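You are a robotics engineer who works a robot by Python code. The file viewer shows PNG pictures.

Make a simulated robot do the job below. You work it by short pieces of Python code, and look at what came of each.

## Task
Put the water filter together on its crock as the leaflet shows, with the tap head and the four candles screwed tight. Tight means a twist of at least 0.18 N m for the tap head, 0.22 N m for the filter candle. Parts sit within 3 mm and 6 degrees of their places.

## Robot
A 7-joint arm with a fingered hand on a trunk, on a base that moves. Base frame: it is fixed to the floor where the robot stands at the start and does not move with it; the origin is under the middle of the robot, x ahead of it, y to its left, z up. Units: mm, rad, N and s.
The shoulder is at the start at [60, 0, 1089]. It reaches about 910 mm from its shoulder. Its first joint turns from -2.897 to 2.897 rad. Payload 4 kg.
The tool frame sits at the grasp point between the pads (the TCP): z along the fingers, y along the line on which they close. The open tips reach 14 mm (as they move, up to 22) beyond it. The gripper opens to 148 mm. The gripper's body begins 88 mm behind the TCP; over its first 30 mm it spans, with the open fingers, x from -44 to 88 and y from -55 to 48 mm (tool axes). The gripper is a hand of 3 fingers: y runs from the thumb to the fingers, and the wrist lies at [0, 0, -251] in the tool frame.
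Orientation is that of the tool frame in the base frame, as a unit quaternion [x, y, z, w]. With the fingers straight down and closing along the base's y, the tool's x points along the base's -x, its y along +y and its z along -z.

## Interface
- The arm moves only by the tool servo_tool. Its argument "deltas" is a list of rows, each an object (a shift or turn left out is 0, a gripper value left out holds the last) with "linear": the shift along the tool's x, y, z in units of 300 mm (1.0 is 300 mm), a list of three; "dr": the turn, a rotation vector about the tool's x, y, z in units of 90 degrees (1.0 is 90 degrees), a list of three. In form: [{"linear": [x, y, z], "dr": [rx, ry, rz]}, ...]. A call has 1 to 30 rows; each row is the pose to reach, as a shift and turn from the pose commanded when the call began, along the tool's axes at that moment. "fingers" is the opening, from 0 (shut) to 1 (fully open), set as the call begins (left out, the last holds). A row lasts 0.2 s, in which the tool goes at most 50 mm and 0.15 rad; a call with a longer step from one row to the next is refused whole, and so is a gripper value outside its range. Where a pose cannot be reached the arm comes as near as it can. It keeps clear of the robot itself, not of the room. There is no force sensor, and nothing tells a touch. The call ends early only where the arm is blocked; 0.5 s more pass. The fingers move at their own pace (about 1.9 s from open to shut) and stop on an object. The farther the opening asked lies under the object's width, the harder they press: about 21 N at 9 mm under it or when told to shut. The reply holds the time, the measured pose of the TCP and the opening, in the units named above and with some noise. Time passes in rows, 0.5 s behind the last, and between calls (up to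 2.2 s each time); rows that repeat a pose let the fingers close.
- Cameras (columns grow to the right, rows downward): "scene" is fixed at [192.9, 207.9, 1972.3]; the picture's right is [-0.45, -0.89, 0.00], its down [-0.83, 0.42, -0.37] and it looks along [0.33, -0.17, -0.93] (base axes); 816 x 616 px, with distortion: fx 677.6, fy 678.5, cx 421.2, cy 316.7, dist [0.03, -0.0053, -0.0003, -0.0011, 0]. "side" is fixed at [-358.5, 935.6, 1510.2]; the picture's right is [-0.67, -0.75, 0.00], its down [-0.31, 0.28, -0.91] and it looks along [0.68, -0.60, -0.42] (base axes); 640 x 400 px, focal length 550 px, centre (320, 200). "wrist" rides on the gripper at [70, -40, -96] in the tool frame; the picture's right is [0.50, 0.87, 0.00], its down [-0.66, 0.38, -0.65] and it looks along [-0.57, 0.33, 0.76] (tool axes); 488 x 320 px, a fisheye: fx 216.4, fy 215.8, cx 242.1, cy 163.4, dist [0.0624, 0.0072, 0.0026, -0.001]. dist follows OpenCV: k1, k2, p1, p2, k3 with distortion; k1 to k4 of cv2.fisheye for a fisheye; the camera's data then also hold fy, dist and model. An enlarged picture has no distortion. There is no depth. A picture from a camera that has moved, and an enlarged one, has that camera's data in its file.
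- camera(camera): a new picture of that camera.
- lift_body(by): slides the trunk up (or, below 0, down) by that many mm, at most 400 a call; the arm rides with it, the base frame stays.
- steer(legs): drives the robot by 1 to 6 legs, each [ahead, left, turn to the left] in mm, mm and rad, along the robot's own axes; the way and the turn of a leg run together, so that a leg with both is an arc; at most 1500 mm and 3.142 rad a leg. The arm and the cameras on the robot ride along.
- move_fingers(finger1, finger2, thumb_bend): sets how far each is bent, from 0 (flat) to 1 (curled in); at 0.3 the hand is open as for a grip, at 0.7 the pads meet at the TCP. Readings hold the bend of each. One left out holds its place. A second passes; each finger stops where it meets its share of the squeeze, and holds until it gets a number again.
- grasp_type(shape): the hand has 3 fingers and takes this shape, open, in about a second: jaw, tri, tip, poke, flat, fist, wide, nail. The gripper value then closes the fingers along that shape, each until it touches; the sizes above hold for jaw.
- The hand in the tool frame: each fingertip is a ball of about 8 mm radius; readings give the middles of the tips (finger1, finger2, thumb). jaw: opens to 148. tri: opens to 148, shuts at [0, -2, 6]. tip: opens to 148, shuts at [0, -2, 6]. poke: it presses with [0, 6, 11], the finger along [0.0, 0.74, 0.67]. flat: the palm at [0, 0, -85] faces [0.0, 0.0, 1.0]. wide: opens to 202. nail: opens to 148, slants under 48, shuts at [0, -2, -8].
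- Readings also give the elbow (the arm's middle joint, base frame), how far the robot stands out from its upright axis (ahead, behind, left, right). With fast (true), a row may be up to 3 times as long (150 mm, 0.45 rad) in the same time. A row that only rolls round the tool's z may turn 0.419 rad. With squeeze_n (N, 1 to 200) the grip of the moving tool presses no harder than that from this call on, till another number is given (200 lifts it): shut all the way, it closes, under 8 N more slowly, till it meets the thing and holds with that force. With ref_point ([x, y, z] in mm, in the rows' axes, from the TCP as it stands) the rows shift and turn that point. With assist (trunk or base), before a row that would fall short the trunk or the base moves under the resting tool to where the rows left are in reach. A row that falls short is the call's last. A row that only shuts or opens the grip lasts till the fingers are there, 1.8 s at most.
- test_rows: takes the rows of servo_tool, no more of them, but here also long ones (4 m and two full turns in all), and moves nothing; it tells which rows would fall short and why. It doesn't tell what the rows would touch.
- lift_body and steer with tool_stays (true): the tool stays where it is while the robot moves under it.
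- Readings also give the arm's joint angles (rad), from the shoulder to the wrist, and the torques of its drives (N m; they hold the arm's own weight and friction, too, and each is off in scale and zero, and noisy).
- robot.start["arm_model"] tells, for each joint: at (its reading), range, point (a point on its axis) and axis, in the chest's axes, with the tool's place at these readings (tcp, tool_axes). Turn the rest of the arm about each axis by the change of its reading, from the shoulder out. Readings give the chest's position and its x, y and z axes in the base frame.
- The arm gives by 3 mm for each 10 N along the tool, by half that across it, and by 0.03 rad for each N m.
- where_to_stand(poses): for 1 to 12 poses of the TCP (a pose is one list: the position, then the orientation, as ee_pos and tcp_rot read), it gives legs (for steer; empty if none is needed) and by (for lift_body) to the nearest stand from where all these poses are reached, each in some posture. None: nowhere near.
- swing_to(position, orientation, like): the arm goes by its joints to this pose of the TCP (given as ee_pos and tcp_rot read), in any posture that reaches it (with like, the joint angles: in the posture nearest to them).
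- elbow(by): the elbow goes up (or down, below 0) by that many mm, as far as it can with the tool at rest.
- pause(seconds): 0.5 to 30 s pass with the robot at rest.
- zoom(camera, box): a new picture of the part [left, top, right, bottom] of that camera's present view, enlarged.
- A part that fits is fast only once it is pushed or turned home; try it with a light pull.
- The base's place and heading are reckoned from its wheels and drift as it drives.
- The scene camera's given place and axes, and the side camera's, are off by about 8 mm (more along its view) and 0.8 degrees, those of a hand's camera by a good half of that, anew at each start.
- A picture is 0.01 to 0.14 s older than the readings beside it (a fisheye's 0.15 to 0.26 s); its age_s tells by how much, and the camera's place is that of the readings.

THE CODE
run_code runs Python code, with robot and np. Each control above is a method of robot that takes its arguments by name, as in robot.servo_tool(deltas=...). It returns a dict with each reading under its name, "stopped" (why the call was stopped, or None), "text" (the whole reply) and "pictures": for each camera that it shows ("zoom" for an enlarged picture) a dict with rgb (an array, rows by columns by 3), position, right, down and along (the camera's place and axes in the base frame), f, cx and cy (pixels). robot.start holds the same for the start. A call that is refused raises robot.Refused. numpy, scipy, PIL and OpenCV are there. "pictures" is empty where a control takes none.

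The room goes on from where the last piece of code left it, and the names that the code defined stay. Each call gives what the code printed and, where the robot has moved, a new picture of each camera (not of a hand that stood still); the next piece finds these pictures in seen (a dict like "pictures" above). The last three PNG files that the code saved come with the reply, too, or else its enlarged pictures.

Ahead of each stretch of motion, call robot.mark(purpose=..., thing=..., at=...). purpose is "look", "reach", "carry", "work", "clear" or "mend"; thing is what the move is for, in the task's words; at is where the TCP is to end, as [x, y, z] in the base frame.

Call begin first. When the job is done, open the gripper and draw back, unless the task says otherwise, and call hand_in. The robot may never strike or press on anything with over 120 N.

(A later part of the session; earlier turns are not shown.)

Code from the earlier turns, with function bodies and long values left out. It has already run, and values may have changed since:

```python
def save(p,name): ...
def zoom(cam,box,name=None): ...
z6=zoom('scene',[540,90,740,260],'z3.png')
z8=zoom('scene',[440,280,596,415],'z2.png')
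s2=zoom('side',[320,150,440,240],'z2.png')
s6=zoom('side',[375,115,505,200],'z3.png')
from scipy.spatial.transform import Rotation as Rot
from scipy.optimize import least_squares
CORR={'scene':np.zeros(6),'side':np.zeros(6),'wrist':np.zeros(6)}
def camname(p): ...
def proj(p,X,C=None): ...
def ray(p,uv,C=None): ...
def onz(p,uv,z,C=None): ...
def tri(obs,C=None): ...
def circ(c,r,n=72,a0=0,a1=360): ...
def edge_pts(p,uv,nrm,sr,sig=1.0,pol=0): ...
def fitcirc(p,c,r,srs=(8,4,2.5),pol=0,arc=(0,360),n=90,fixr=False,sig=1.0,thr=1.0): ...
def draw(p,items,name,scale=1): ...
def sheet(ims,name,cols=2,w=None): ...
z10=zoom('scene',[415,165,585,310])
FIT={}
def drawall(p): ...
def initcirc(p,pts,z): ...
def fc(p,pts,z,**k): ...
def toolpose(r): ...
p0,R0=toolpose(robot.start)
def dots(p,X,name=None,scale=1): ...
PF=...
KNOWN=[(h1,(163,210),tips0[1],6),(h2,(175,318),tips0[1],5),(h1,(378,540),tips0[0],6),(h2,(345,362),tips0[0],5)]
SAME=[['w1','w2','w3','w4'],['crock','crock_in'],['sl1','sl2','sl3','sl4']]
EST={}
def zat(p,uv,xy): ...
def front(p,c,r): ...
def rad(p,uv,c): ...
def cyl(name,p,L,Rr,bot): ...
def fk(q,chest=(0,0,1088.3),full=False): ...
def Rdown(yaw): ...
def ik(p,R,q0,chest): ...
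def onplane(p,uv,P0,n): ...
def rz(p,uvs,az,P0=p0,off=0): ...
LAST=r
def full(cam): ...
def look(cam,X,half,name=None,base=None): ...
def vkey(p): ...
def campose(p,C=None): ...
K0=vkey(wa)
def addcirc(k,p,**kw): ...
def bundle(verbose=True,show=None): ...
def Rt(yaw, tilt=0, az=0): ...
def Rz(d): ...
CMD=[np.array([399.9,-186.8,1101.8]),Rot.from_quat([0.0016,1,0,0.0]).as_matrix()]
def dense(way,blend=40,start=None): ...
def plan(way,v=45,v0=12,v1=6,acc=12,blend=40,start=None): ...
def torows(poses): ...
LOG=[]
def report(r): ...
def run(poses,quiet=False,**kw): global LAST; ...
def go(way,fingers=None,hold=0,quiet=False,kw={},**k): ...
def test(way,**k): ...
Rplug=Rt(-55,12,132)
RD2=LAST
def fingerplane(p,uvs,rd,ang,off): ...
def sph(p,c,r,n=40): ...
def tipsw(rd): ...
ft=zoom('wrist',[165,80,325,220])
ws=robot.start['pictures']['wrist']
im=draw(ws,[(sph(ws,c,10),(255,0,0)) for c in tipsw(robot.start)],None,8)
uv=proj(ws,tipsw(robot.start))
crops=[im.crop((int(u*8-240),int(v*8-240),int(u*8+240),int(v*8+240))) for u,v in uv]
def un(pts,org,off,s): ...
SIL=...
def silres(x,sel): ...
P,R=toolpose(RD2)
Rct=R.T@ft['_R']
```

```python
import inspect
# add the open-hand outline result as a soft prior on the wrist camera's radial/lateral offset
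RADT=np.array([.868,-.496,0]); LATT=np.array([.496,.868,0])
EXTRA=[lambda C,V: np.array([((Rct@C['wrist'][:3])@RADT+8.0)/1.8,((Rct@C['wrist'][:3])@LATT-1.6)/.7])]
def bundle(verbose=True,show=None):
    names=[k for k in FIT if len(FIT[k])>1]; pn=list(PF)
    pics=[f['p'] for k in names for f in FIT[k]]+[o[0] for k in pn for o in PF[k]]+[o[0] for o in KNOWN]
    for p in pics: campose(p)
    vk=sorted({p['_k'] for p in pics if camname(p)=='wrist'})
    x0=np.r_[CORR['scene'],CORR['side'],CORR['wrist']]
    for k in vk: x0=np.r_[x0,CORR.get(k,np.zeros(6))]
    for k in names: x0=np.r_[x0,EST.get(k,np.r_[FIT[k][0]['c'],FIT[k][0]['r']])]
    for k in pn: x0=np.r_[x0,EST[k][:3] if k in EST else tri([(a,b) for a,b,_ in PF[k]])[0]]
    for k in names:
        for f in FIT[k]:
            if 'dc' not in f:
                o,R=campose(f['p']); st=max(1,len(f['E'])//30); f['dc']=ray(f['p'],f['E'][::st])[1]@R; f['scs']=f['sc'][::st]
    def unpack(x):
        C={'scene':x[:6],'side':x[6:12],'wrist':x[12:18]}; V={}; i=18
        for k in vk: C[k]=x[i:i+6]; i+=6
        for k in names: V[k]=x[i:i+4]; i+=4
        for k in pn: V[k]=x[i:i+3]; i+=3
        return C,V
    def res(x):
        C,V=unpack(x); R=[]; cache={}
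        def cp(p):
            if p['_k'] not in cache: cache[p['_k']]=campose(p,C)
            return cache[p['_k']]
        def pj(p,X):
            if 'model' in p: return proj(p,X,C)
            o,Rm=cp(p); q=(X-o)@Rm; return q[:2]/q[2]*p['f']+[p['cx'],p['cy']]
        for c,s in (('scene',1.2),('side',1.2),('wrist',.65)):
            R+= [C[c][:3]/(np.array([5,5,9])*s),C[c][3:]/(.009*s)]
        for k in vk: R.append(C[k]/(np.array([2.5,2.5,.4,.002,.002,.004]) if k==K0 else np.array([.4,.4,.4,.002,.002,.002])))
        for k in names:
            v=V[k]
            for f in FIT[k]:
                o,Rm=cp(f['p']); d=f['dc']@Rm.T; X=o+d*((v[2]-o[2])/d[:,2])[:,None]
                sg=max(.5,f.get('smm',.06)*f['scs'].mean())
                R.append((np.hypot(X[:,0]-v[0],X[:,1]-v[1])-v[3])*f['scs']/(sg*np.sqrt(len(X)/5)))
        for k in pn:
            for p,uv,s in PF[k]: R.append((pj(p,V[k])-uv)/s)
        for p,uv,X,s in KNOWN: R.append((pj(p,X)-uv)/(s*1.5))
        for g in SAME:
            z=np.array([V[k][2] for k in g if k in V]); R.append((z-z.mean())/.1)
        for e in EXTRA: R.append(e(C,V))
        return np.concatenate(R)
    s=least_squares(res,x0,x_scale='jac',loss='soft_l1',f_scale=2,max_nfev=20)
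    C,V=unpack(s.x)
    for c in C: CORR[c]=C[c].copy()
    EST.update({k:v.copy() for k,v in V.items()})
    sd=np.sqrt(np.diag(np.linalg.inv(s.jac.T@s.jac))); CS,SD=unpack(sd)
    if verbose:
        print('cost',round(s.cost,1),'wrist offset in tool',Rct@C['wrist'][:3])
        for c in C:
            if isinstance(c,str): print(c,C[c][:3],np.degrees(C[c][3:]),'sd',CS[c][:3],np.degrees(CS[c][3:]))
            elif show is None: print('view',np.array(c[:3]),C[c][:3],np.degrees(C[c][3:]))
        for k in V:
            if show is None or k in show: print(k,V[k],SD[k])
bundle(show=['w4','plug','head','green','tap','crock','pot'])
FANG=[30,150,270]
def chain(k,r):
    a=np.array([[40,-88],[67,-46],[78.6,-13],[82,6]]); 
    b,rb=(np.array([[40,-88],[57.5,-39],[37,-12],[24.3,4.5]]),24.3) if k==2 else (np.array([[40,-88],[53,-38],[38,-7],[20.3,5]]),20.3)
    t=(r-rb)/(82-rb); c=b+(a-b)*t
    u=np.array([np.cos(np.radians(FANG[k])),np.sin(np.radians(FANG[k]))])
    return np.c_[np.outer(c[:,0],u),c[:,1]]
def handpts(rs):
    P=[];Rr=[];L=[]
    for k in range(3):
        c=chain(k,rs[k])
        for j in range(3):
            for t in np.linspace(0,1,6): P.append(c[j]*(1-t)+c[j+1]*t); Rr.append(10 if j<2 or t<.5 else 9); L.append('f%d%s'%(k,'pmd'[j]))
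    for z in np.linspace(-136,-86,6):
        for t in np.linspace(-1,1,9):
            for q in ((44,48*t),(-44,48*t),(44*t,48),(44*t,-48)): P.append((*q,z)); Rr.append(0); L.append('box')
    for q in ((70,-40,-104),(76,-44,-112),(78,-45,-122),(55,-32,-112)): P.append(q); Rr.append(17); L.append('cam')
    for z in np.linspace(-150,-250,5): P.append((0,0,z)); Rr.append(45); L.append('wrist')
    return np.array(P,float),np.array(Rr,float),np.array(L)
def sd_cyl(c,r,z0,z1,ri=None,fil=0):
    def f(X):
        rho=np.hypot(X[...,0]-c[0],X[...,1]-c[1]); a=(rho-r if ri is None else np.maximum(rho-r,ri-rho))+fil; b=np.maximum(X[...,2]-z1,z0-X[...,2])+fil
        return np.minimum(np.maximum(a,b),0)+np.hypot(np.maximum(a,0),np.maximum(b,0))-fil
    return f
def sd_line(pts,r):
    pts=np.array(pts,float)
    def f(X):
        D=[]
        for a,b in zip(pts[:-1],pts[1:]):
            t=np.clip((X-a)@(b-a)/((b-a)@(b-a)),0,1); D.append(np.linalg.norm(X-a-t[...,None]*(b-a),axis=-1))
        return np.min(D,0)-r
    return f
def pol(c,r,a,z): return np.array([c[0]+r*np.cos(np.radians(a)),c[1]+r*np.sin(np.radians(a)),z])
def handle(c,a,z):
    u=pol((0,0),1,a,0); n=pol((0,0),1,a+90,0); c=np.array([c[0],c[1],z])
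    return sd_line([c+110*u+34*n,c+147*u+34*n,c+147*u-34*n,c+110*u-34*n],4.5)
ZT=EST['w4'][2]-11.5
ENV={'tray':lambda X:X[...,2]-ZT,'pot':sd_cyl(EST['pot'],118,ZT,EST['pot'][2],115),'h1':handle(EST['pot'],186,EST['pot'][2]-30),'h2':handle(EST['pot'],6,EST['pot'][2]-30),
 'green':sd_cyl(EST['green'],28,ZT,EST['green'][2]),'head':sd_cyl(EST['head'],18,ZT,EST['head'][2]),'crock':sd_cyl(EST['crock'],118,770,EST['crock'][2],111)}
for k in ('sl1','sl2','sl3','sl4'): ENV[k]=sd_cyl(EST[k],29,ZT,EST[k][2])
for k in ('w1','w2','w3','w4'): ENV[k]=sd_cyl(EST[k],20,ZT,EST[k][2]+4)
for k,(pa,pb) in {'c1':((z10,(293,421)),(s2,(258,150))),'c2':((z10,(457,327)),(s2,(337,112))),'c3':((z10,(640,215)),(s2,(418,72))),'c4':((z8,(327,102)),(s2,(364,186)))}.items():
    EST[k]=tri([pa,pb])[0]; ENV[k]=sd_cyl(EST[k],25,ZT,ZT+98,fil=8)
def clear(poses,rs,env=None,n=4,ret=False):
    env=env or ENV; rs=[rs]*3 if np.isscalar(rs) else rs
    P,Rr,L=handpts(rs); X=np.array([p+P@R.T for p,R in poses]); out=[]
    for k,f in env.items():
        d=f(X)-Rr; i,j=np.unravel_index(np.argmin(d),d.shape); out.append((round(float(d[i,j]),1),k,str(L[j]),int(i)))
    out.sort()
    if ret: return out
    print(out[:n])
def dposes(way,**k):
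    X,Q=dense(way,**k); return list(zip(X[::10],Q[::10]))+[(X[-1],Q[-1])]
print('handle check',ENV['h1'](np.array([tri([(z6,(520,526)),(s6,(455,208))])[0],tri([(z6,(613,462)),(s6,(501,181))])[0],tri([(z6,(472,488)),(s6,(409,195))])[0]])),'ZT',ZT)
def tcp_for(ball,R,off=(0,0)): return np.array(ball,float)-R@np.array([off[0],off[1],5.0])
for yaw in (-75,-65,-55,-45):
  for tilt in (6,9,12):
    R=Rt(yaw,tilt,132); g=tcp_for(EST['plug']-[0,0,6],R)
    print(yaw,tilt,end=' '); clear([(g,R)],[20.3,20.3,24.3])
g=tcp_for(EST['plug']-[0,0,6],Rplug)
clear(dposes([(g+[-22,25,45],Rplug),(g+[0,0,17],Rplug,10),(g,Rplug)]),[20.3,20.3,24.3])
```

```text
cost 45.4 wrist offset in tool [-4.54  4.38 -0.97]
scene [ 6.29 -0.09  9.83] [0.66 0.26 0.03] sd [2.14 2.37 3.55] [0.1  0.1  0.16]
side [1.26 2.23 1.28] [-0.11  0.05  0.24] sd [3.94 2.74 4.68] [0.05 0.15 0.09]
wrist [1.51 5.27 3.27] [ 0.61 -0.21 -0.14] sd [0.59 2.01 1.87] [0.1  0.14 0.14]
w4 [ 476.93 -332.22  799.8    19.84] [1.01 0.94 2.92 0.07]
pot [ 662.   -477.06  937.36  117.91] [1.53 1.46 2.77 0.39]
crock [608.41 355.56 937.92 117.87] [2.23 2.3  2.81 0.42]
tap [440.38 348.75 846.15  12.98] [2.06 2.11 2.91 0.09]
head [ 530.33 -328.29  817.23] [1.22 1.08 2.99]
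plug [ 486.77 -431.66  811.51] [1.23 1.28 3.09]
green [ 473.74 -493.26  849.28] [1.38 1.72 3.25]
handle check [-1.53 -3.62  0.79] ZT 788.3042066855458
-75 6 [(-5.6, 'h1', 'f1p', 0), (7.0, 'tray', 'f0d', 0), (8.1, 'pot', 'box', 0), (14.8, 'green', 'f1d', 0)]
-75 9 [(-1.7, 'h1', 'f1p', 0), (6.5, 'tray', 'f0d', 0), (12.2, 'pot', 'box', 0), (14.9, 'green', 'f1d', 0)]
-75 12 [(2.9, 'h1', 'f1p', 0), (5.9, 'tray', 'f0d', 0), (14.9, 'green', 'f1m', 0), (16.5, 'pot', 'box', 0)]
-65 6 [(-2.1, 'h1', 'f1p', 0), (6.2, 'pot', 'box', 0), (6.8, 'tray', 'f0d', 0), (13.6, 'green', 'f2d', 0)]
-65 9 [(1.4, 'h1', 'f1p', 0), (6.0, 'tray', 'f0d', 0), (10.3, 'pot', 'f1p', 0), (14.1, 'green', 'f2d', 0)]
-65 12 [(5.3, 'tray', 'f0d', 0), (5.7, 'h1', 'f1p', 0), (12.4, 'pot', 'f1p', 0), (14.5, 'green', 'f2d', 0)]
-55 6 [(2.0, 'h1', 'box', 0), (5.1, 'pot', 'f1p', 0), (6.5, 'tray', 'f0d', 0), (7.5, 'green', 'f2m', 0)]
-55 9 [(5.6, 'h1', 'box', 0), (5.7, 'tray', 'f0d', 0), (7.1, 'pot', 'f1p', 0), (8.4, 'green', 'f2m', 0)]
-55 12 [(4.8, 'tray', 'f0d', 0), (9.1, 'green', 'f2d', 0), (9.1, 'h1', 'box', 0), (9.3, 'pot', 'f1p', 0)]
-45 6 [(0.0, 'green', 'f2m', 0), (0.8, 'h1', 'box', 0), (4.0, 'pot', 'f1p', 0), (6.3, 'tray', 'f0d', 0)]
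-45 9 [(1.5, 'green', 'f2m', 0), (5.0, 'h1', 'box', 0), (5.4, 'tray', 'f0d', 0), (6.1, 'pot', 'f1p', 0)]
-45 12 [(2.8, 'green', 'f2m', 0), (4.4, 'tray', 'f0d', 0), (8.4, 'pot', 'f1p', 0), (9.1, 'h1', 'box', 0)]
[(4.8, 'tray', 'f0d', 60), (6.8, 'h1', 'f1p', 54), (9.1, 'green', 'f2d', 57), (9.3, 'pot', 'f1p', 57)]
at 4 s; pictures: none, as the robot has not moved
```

```python
g=tcp_for(EST['plug']-[0,0,7.5],Rplug,(0,-1.5)); print(g)
way=[(g+[-22,25,45],Rplug),(g+[-1.5,1.5,17],Rplug,10),(g,Rplug)]
clear(dposes(way),[20.3,20.3,24.3])
r=go(way,v=30,v1=3,acc=7)
def tipview(name='z1.png',extra=[],box=[165,80,325,220],rd=None):
    p=zoom('wrist',box); rd=rd or LAST
    draw(p,[(sph(p,c,10),(255,0,0)) for c in tipsw(rd)]+extra,name,2); return p
ft2=tipview(extra=[circ(EST['plug'],8,30),circ(EST['plug']-[0,0,24],8,30)])
```

```text
[ 487.3  -430.02  808.94]
[(3.4, 'tray', 'f0d', 60), (8.3, 'pot', 'f1p', 60), (9.2, 'h1', 'f1p', 54), (9.5, 'green', 'f2d', 60)]
t 6.4 pos [ 487.2 -430.9  809.3] err [-0.1  -0.88  0.36] rot err deg [ 0.05 -0.03  0.18] w 32.4 stop None
   q [0.581, 0.892, -0.552, 1.705, 0.883, 0.578, -2.265] tau [0.41, -15.87, -2.74, -3.9, 0.12, -0.18, -0.05] chest z 1087.9
   tips [[21.5, 11.5, 6.5], [-20.3, 12.4, 6.0], [-0.3, -23.7, 6.0]] bend [0.61, 0.61, 0.61]
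at 6 s; pictures: scene, wrist, side, z1.png
```

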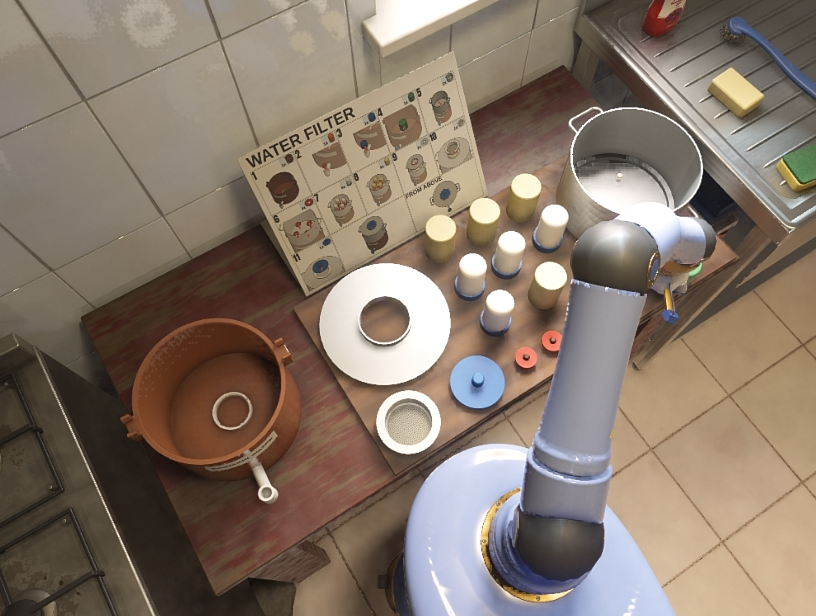

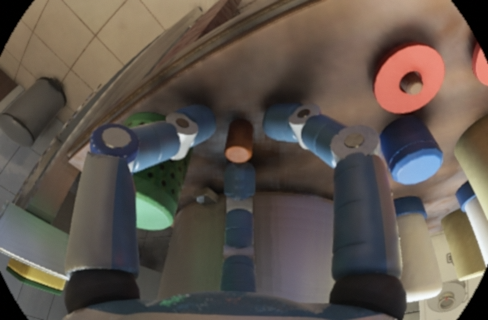

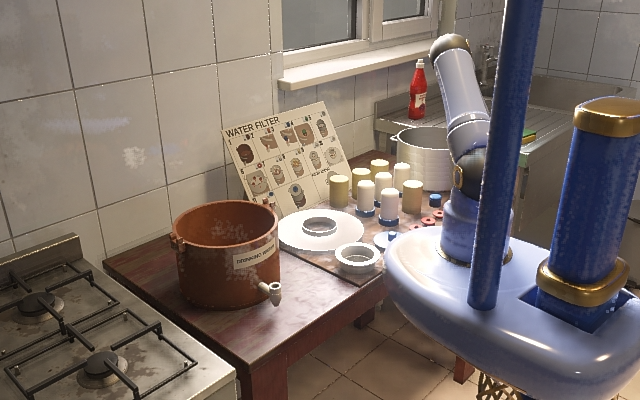

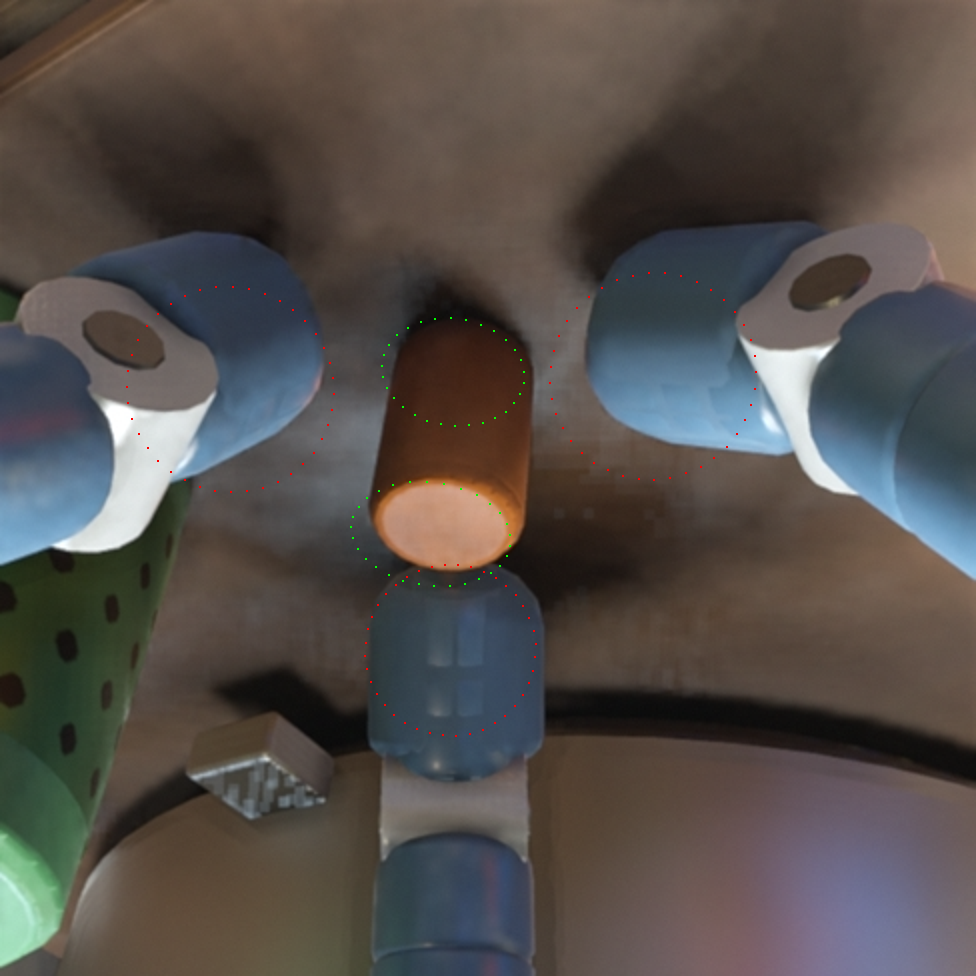

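```python
def camintool(p,P,R):
    Rc=np.array([p['right'],p['down'],p['along']]).T
    return R.T@(p['position']-P), R.T@Rc
P,R=toolpose(LAST)
print(LAST['pictures'].keys())
for nm,p in (('seen',seen['wrist']),('zoom',ft2)):
    print(nm,p['position'],p['along'],p['age_s'])
    for a,b in ((P,R),CMD):
        t,Rc=camintool(p,a,b); print('  ',t,np.round(Rc,4).T.tolist())
t,Rc=camintool(ws,p0,R0); print(t,np.round(Rc,4).T.tolist())
print('plug top from this view, in tool',R.T@(onz(ft2,(446/2,524/2),EST['plug'][2])-P), 'expected',R.T@(EST['plug']-P))
q=np.array(LAST['joint angles']); a,b=fk(q,LAST['chest position']); print('fk',a)
```

```text
dict_keys([])
seen [ 401.4 -381.7  887.9] [ 0.69 -0.38 -0.61] 0.184
   [ 71.41 -39.48 -96.44] [[0.501, 0.8654, -0.0012], [-0.6547, 0.3782, -0.6545], [-0.5659, 0.3287, 0.7561]]
   [ 70.53 -40.4  -96.65] [[0.5035, 0.864, -0.0027], [-0.654, 0.3791, -0.6547], [-0.5646, 0.3314, 0.7559]]
zoom [ 401.4 -381.7  887.9] [ 0.69 -0.38 -0.61] 0.184
   [ 71.41 -39.48 -96.44] [[0.501, 0.8654, -0.0012], [-0.6547, 0.3782, -0.6545], [-0.5659, 0.3287, 0.7561]]
   [ 70.53 -40.4  -96.65] [[0.5035, 0.864, -0.0027], [-0.654, 0.3791, -0.6547], [-0.5646, 0.3314, 0.7559]]
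[ 69.89 -39.2  -96.26] [[0.5004, 0.8658, 0.001], [-0.6538, 0.3786, -0.6552], [-0.5676, 0.3272, 0.7555]]
plug top from this view, in tool [ 1.67 -0.33 -2.62] expected [-0.82 -0.73 -2.1 ]
fk [ 489.38 -430.42  809.93]
at 6 s; pictures: none, as the robot has not moved
```

```python
print(len(plan(way,v=30,v1=3,acc=7,start=(LOG[-2][0],LOG[-2][1]))))
ft3=tipview(extra=[circ(EST['plug'],8,30),circ(EST['plug']-[0,0,24],8,30)])
print(ft3['position'],ft3['age_s'],np.abs(ft3['rgb'].astype(int)-ft2['rgb']).mean())
wf=full('wrist')
p=look('wrist',EST['w4'],30,base=wf); f4=addcirc('w4',p,srs=(24,12,4,2.5),thr=2)
ph=look('wrist',EST['head'],26,base=wf)
sheet([draw(p,[f4],None),dots(ph,[EST['head']])],'z2.png')
```

```text
9
[ 401.4 -381.7  887.9] 0.184 7.532438356624564
w4 wrist d [-0.54 -0.07] dr -0.33 frac 1.0 rms 0.36
at 6 s; pictures: z1.png, z2.png
```

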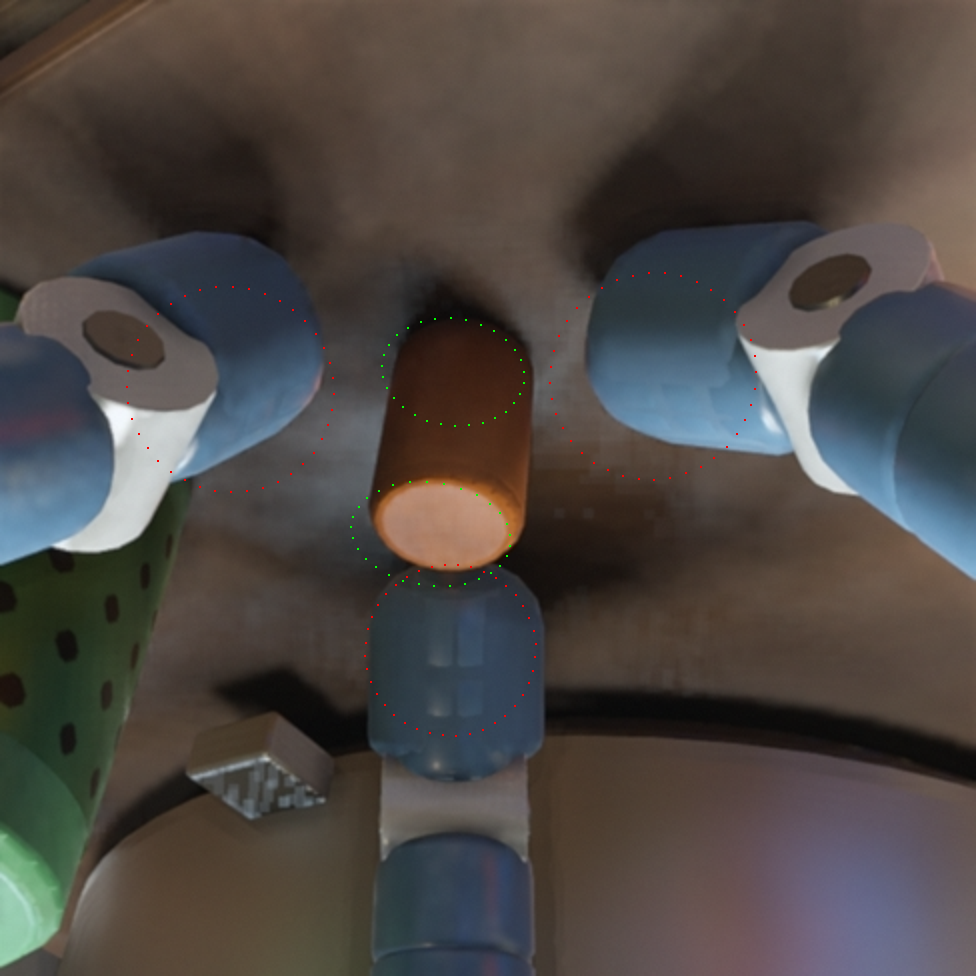

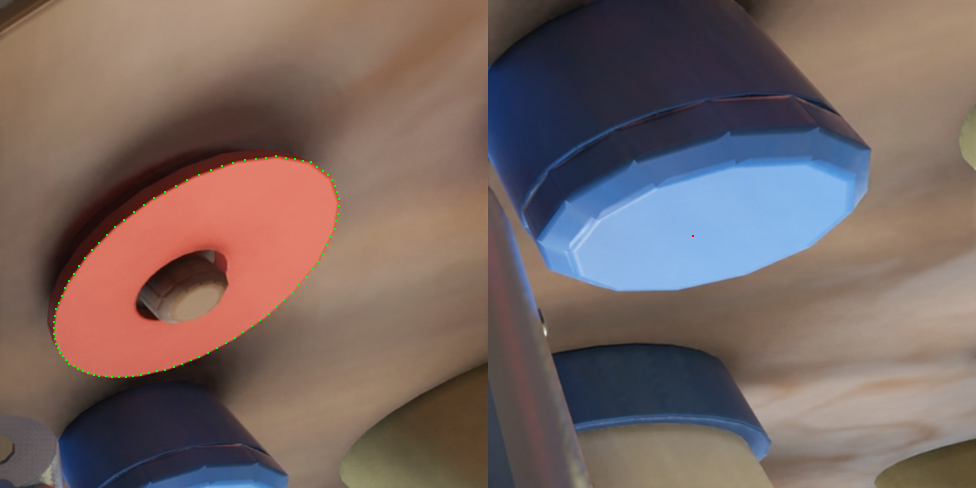

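```python
FIT['w4'].append(f4); PF['plug'].append((ft2,(223,262),1.5)); PF['head'].append((ph,(708-488,226),6))
bundle(show=['w4','plug','head','tap'])
print('view corr',CORR[ft2['_k']][:3])
# re-seat my record of the commanded pose on the mean of the readings
CMD[0]=CMD[0]+np.array([-0.3,-0.8,0])
print('plug axis at ball level, in tool',CMD[1].T@(EST['plug']-[0,0,7.5]-CMD[0]))
g=EST['plug']-[0,0,7.5]-Rplug@np.array([0,0,6.0]); print(g-CMD[0])
```

```text
cost 52.1 wrist offset in tool [-5.11  4.78 -0.56]
scene [5.28 0.33 6.83] [ 0.67  0.21 -0.07] sd [1.97 2.38 3.02] [0.1  0.09 0.15]
side [ 1.73  3.75 -4.12] [-0.11 -0.06  0.19] sd [3.73 2.68 3.61] [0.05 0.14 0.09]
wrist [1.58 5.53 4.03] [ 0.6  -0.17 -0.22] sd [0.59 2.02 1.86] [0.1  0.14 0.13]
w4 [ 478.34 -331.97  797.93   19.92] [0.84 0.85 2.75 0.05]
tap [440.21 351.55 844.52  13.03] [2.03 1.62 2.78 0.09]
head [ 531.52 -327.59  816.  ] [1.01 0.98 2.8 ]
plug [ 488.45 -431.68  809.51] [1.01 1.03 2.82]
view corr [-0.2  -0.36  0.4 ]
plug axis at ball level, in tool [-0.08  0.52  7.11]
[ 0.62  0.06 -1.06]
at 6 s; pictures: none, as the robot has not moved
```

```python
r=run([(g,Rplug)]*1,fingers=0.0,squeeze_n=7)
ft4=tipview(extra=[circ(EST['plug'],8,30),circ(EST['plug']-[0,0,24],8,30)])
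```

```text
t 7.1 pos [ 485.8 -429.7  807.2] err [-1.82  1.06 -0.68] rot err deg [-0.01 -0.13  0.18] w 18.8 stop None
   q [0.583, 0.894, -0.548, 1.707, 0.885, 0.574, -2.267] tau [0.24, -15.04, -2.89, -4.13, 0.08, -0.2, -0.04] chest z 1087.9
   tips [[13.9, 7.5, 6.4], [-14.3, 8.4, 5.9], [0.2, -18.2, 5.8]] bend [0.65, 0.65, 0.64]
at 7 s; pictures: scene, wrist, side, z1.png
```

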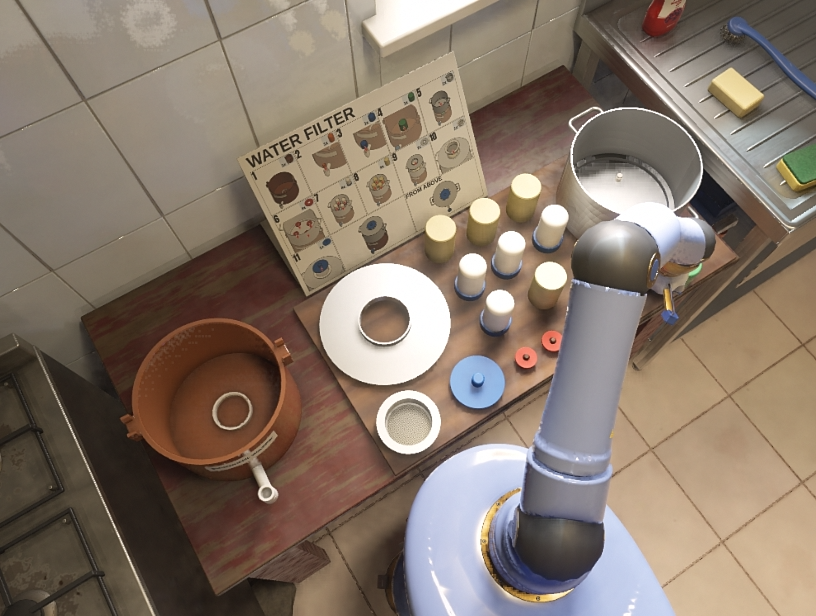

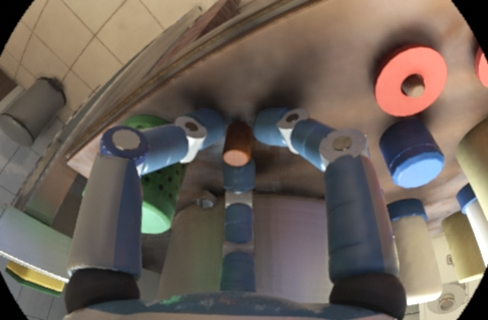

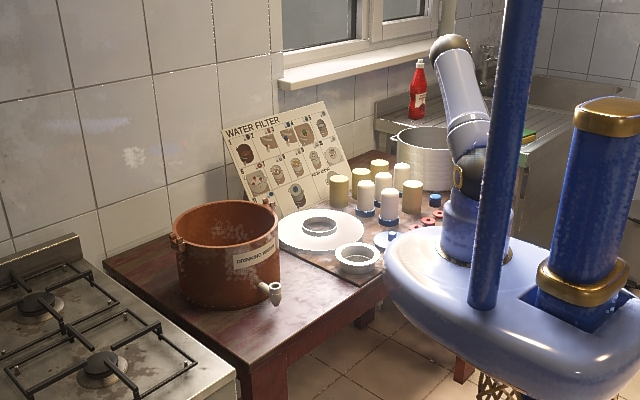

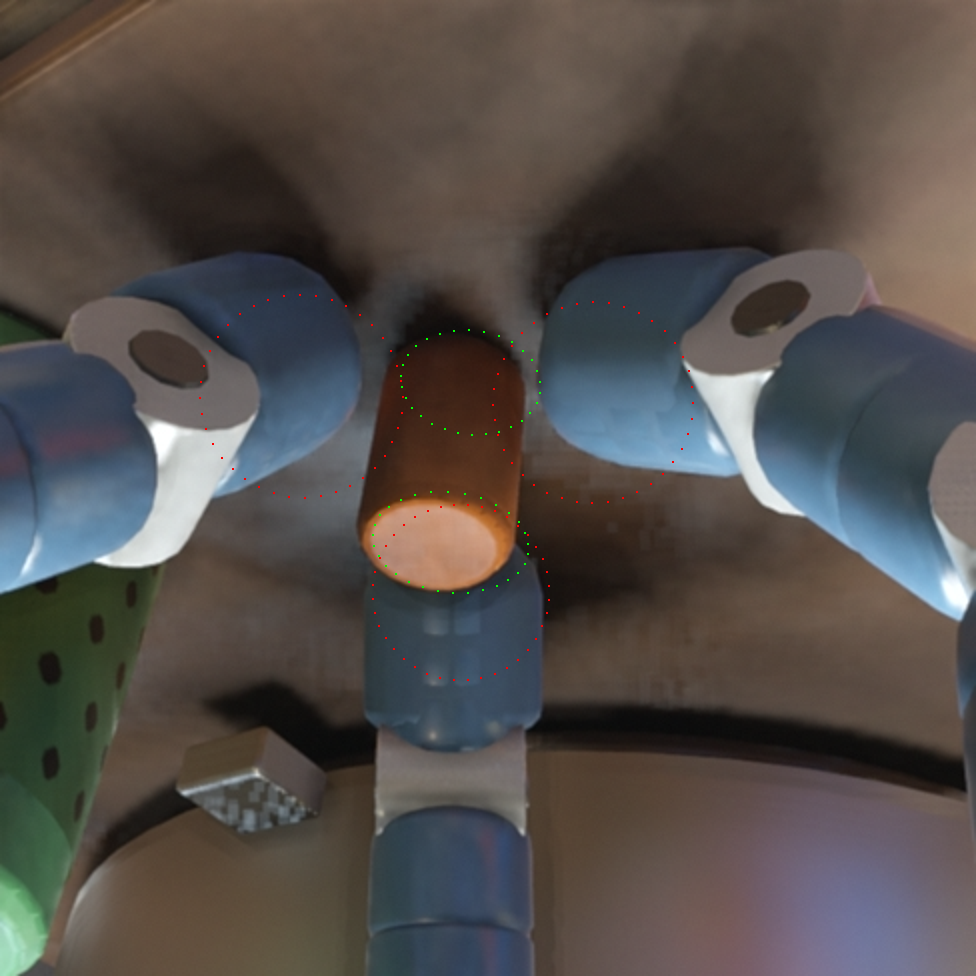

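```python
def grip(sq,val=0.0): return run([(CMD[0].copy(),CMD[1].copy())],fingers=val,squeeze_n=sq)
r=grip(9)
ft5=tipview(extra=[circ(EST['plug'],8,30),circ(EST['plug']-[0,0,24],8,30)])
for c,R,rd in LOG:
    a,b=fk(np.array(rd['joint angles']),rd['chest position']); print(a-c,np.array(rd['ee_pos'])-c,rd['chest position'],np.degrees(Rot.from_matrix(b@R.T).as_rotvec()))
```

```text
t 8.0 pos [ 485.9 -429.9  806.8] err [-1.72  0.86 -1.08] rot err deg [-0.01 -0.13  0.18] w 13.8 stop None
   q [0.585, 0.894, -0.548, 1.707, 0.885, 0.574, -2.267] tau [0.1, -15.54, -2.96, -4.14, 0.06, -0.13, 0.0] chest z 1087.9
   tips [[10.5, 6.8, 4.9], [-11.0, 6.4, 5.8], [0.2, -14.7, 4.2]] bend [0.68, 0.68, 0.65]
[0.27 0.47 0.58] [-0.5 -0.9 -0.4] [121.1, 14.3, 1089.1] [ 0.14 -0.03  0.26]
[ 2.08 -0.4   0.99] [-0.1  -0.88  0.36] [121.9, 13.9, 1087.9] [-0.05 -0.09  0.34]
[1.36 1.14 0.11] [-1.82  1.06 -0.68] [121.8, 13.9, 1087.9] [ 0.01 -0.07  0.31]
[0.47 0.53 0.11] [-1.72  0.86 -1.08] [121.8, 13.9, 1087.9] [ 0.01 -0.07  0.2 ]
at 8 s; pictures: scene, wrist, side, z1.png
```

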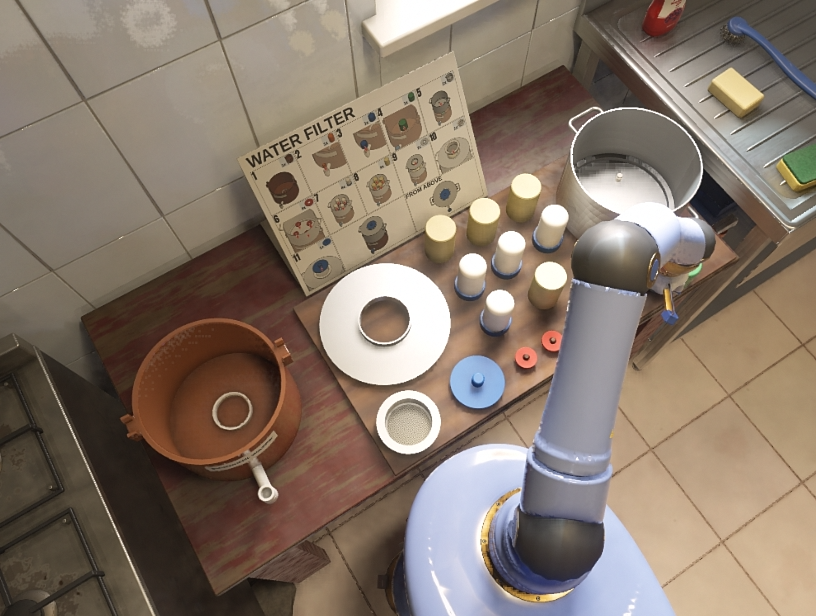

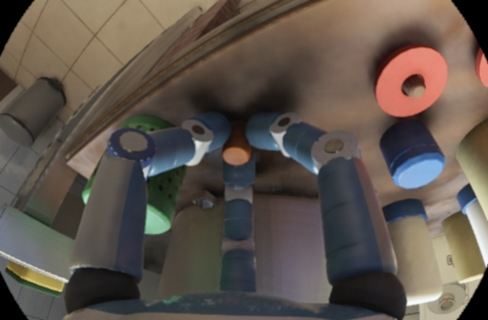

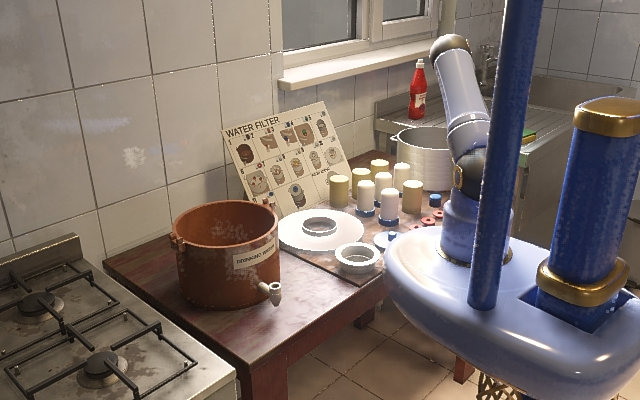

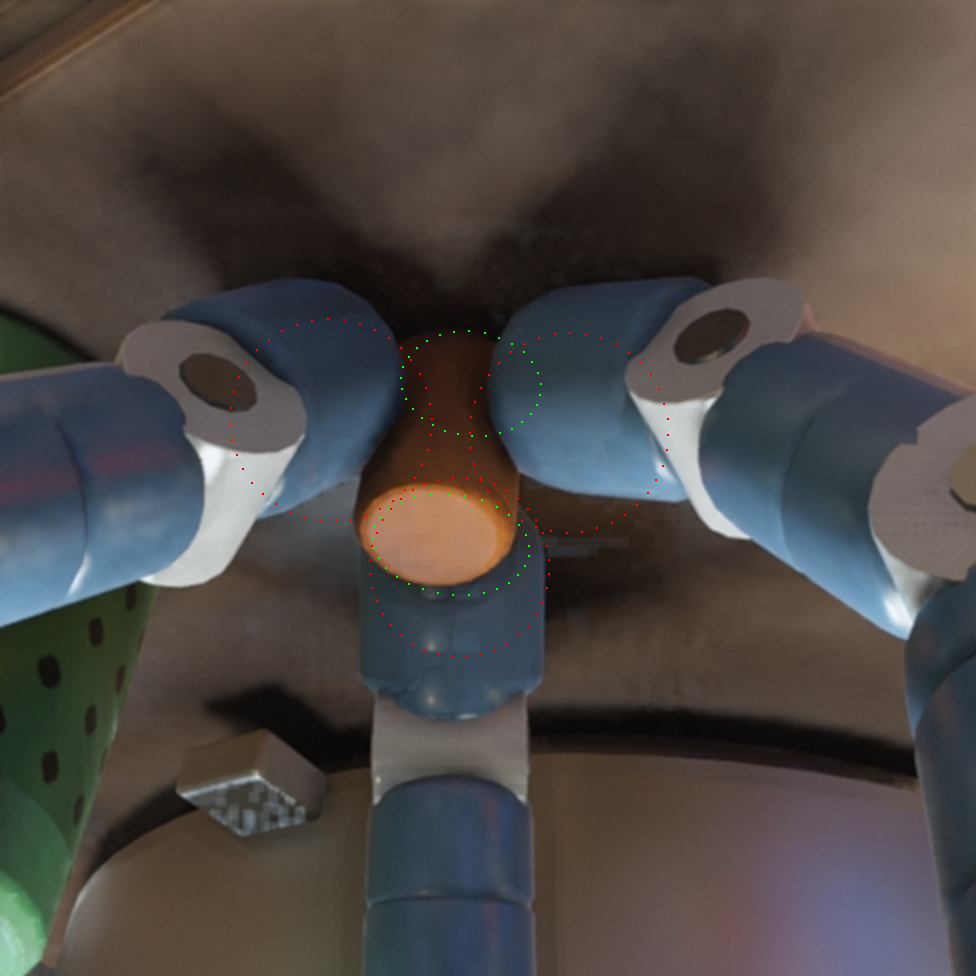

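```python
del ENV['head']; ENV['head']=sd_cyl(EST['head'],18,ZT,EST['head'][2])
Rtap=Rz(85)@Rplug
gp=CMD[0].copy()
off_plug=Rplug.T@(EST['plug']-[0,0,24]-gp)   # plug's bottom in the tool frame
hov=EST['tap'][:3]+[0,0,35]-Rtap@off_plug
way=[(gp+[-1.5,1.5,17],Rplug,10),(gp+[-24,27,48],Rplug,20),((450,-365,940),Rz(5)@Rplug,60),((475,0,975),Rz(45)@Rplug,150),(hov+[-8,-25,45],Rtap,45),(hov,Rtap)]
clear(dposes(way),15); ps=plan(way,v=48,v0=6,v1=1.0,acc=12); print(len(ps),hov)
print(robot.test_rows(deltas=torows(ps[:30]))['text'])
```

```text
[(3.3, 'tray', 'f0d', 0), (8.9, 'pot', 'f1p', 0), (9.2, 'h1', 'f1p', 1), (10.0, 'green', 'f2m', 0)]
23 [439.21 350.8  901.89]
every row is in reach
fingertips at the last pose, as now bent (base frame): [[427.0, 353.0, 895.0], [446.0, 363.0, 900.0], [447.0, 339.0, 897.0]]
at 8 s; pictures: scene, wrist, side
```

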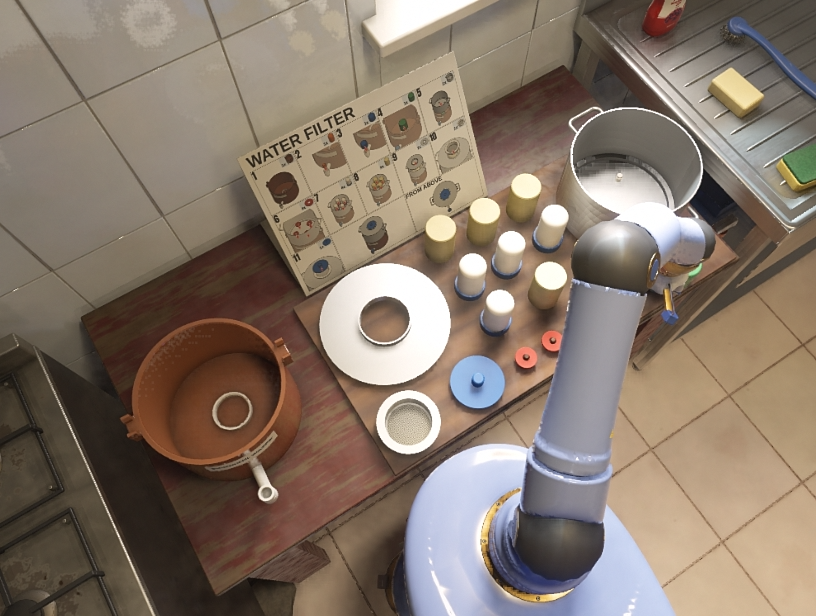

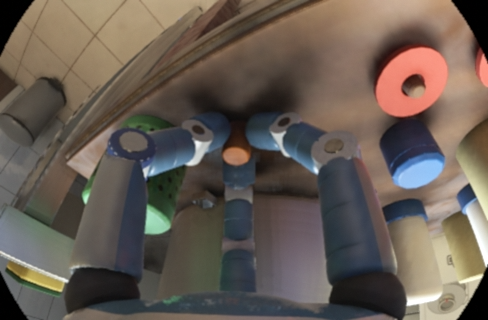

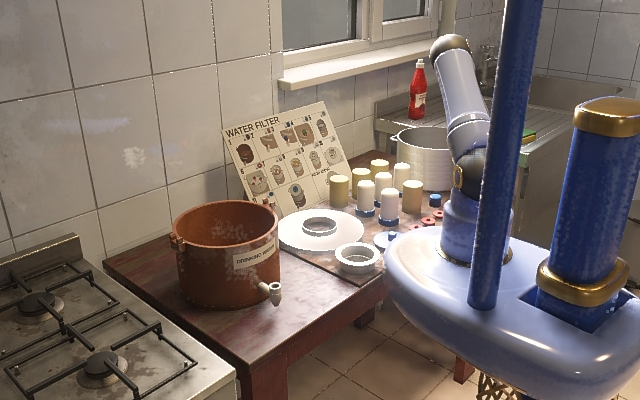

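```python
robot.mark(purpose='carry',thing='orange tap plug',at=[439,351,858])
def soft(ps):
    # a last short row, so that the arm has come to rest for the pictures
    (a,A),(b,B)=ps[-2],ps[-1]; d=np.linalg.norm(b-a)
    f=max(.5,1-.4/max(d,1e-6))
    return ps[:-1]+[(a+(b-a)*f,Rot.from_rotvec(f*Rot.from_matrix(B@A.T).as_rotvec()).as_matrix()@A),ps[-1]]
r=run(soft(ps))
wt=tipview(box=[175,55,305,185],extra=[circ(EST['tap'],13,40)])
st=look('side',EST['tap'][:3]+[0,0,35],55); draw(st,[circ(EST['tap'],13,40),(tipsw(r),(255,0,0))],'z2.png',2)
sh=look('side',EST['tap'][:3]+[0,0,110],125); draw(sh,[(tipsw(r),(255,0,0))],'z3.png',2)
```

```text
t 13.1 pos [437.9 351.1 901.9] err [-1.31  0.3   0.01] rot err deg [ 0.16 -0.21 -0.03] w 13.4 stop None
   q [-0.922, 0.37, 0.044, 2.152, -0.199, 0.422, -0.963] tau [0.34, -11.0, 0.22, -4.3, -0.12, -0.22, -0.02] chest z 1089.3
   tips [[11.2, 6.0, 6.2], [-10.3, 5.6, 6.3], [0.2, -14.7, 4.2]] bend [0.68, 0.68, 0.65]
at 13 s; pictures: scene, wrist, side, z1.png, z2.png, z3.png
```

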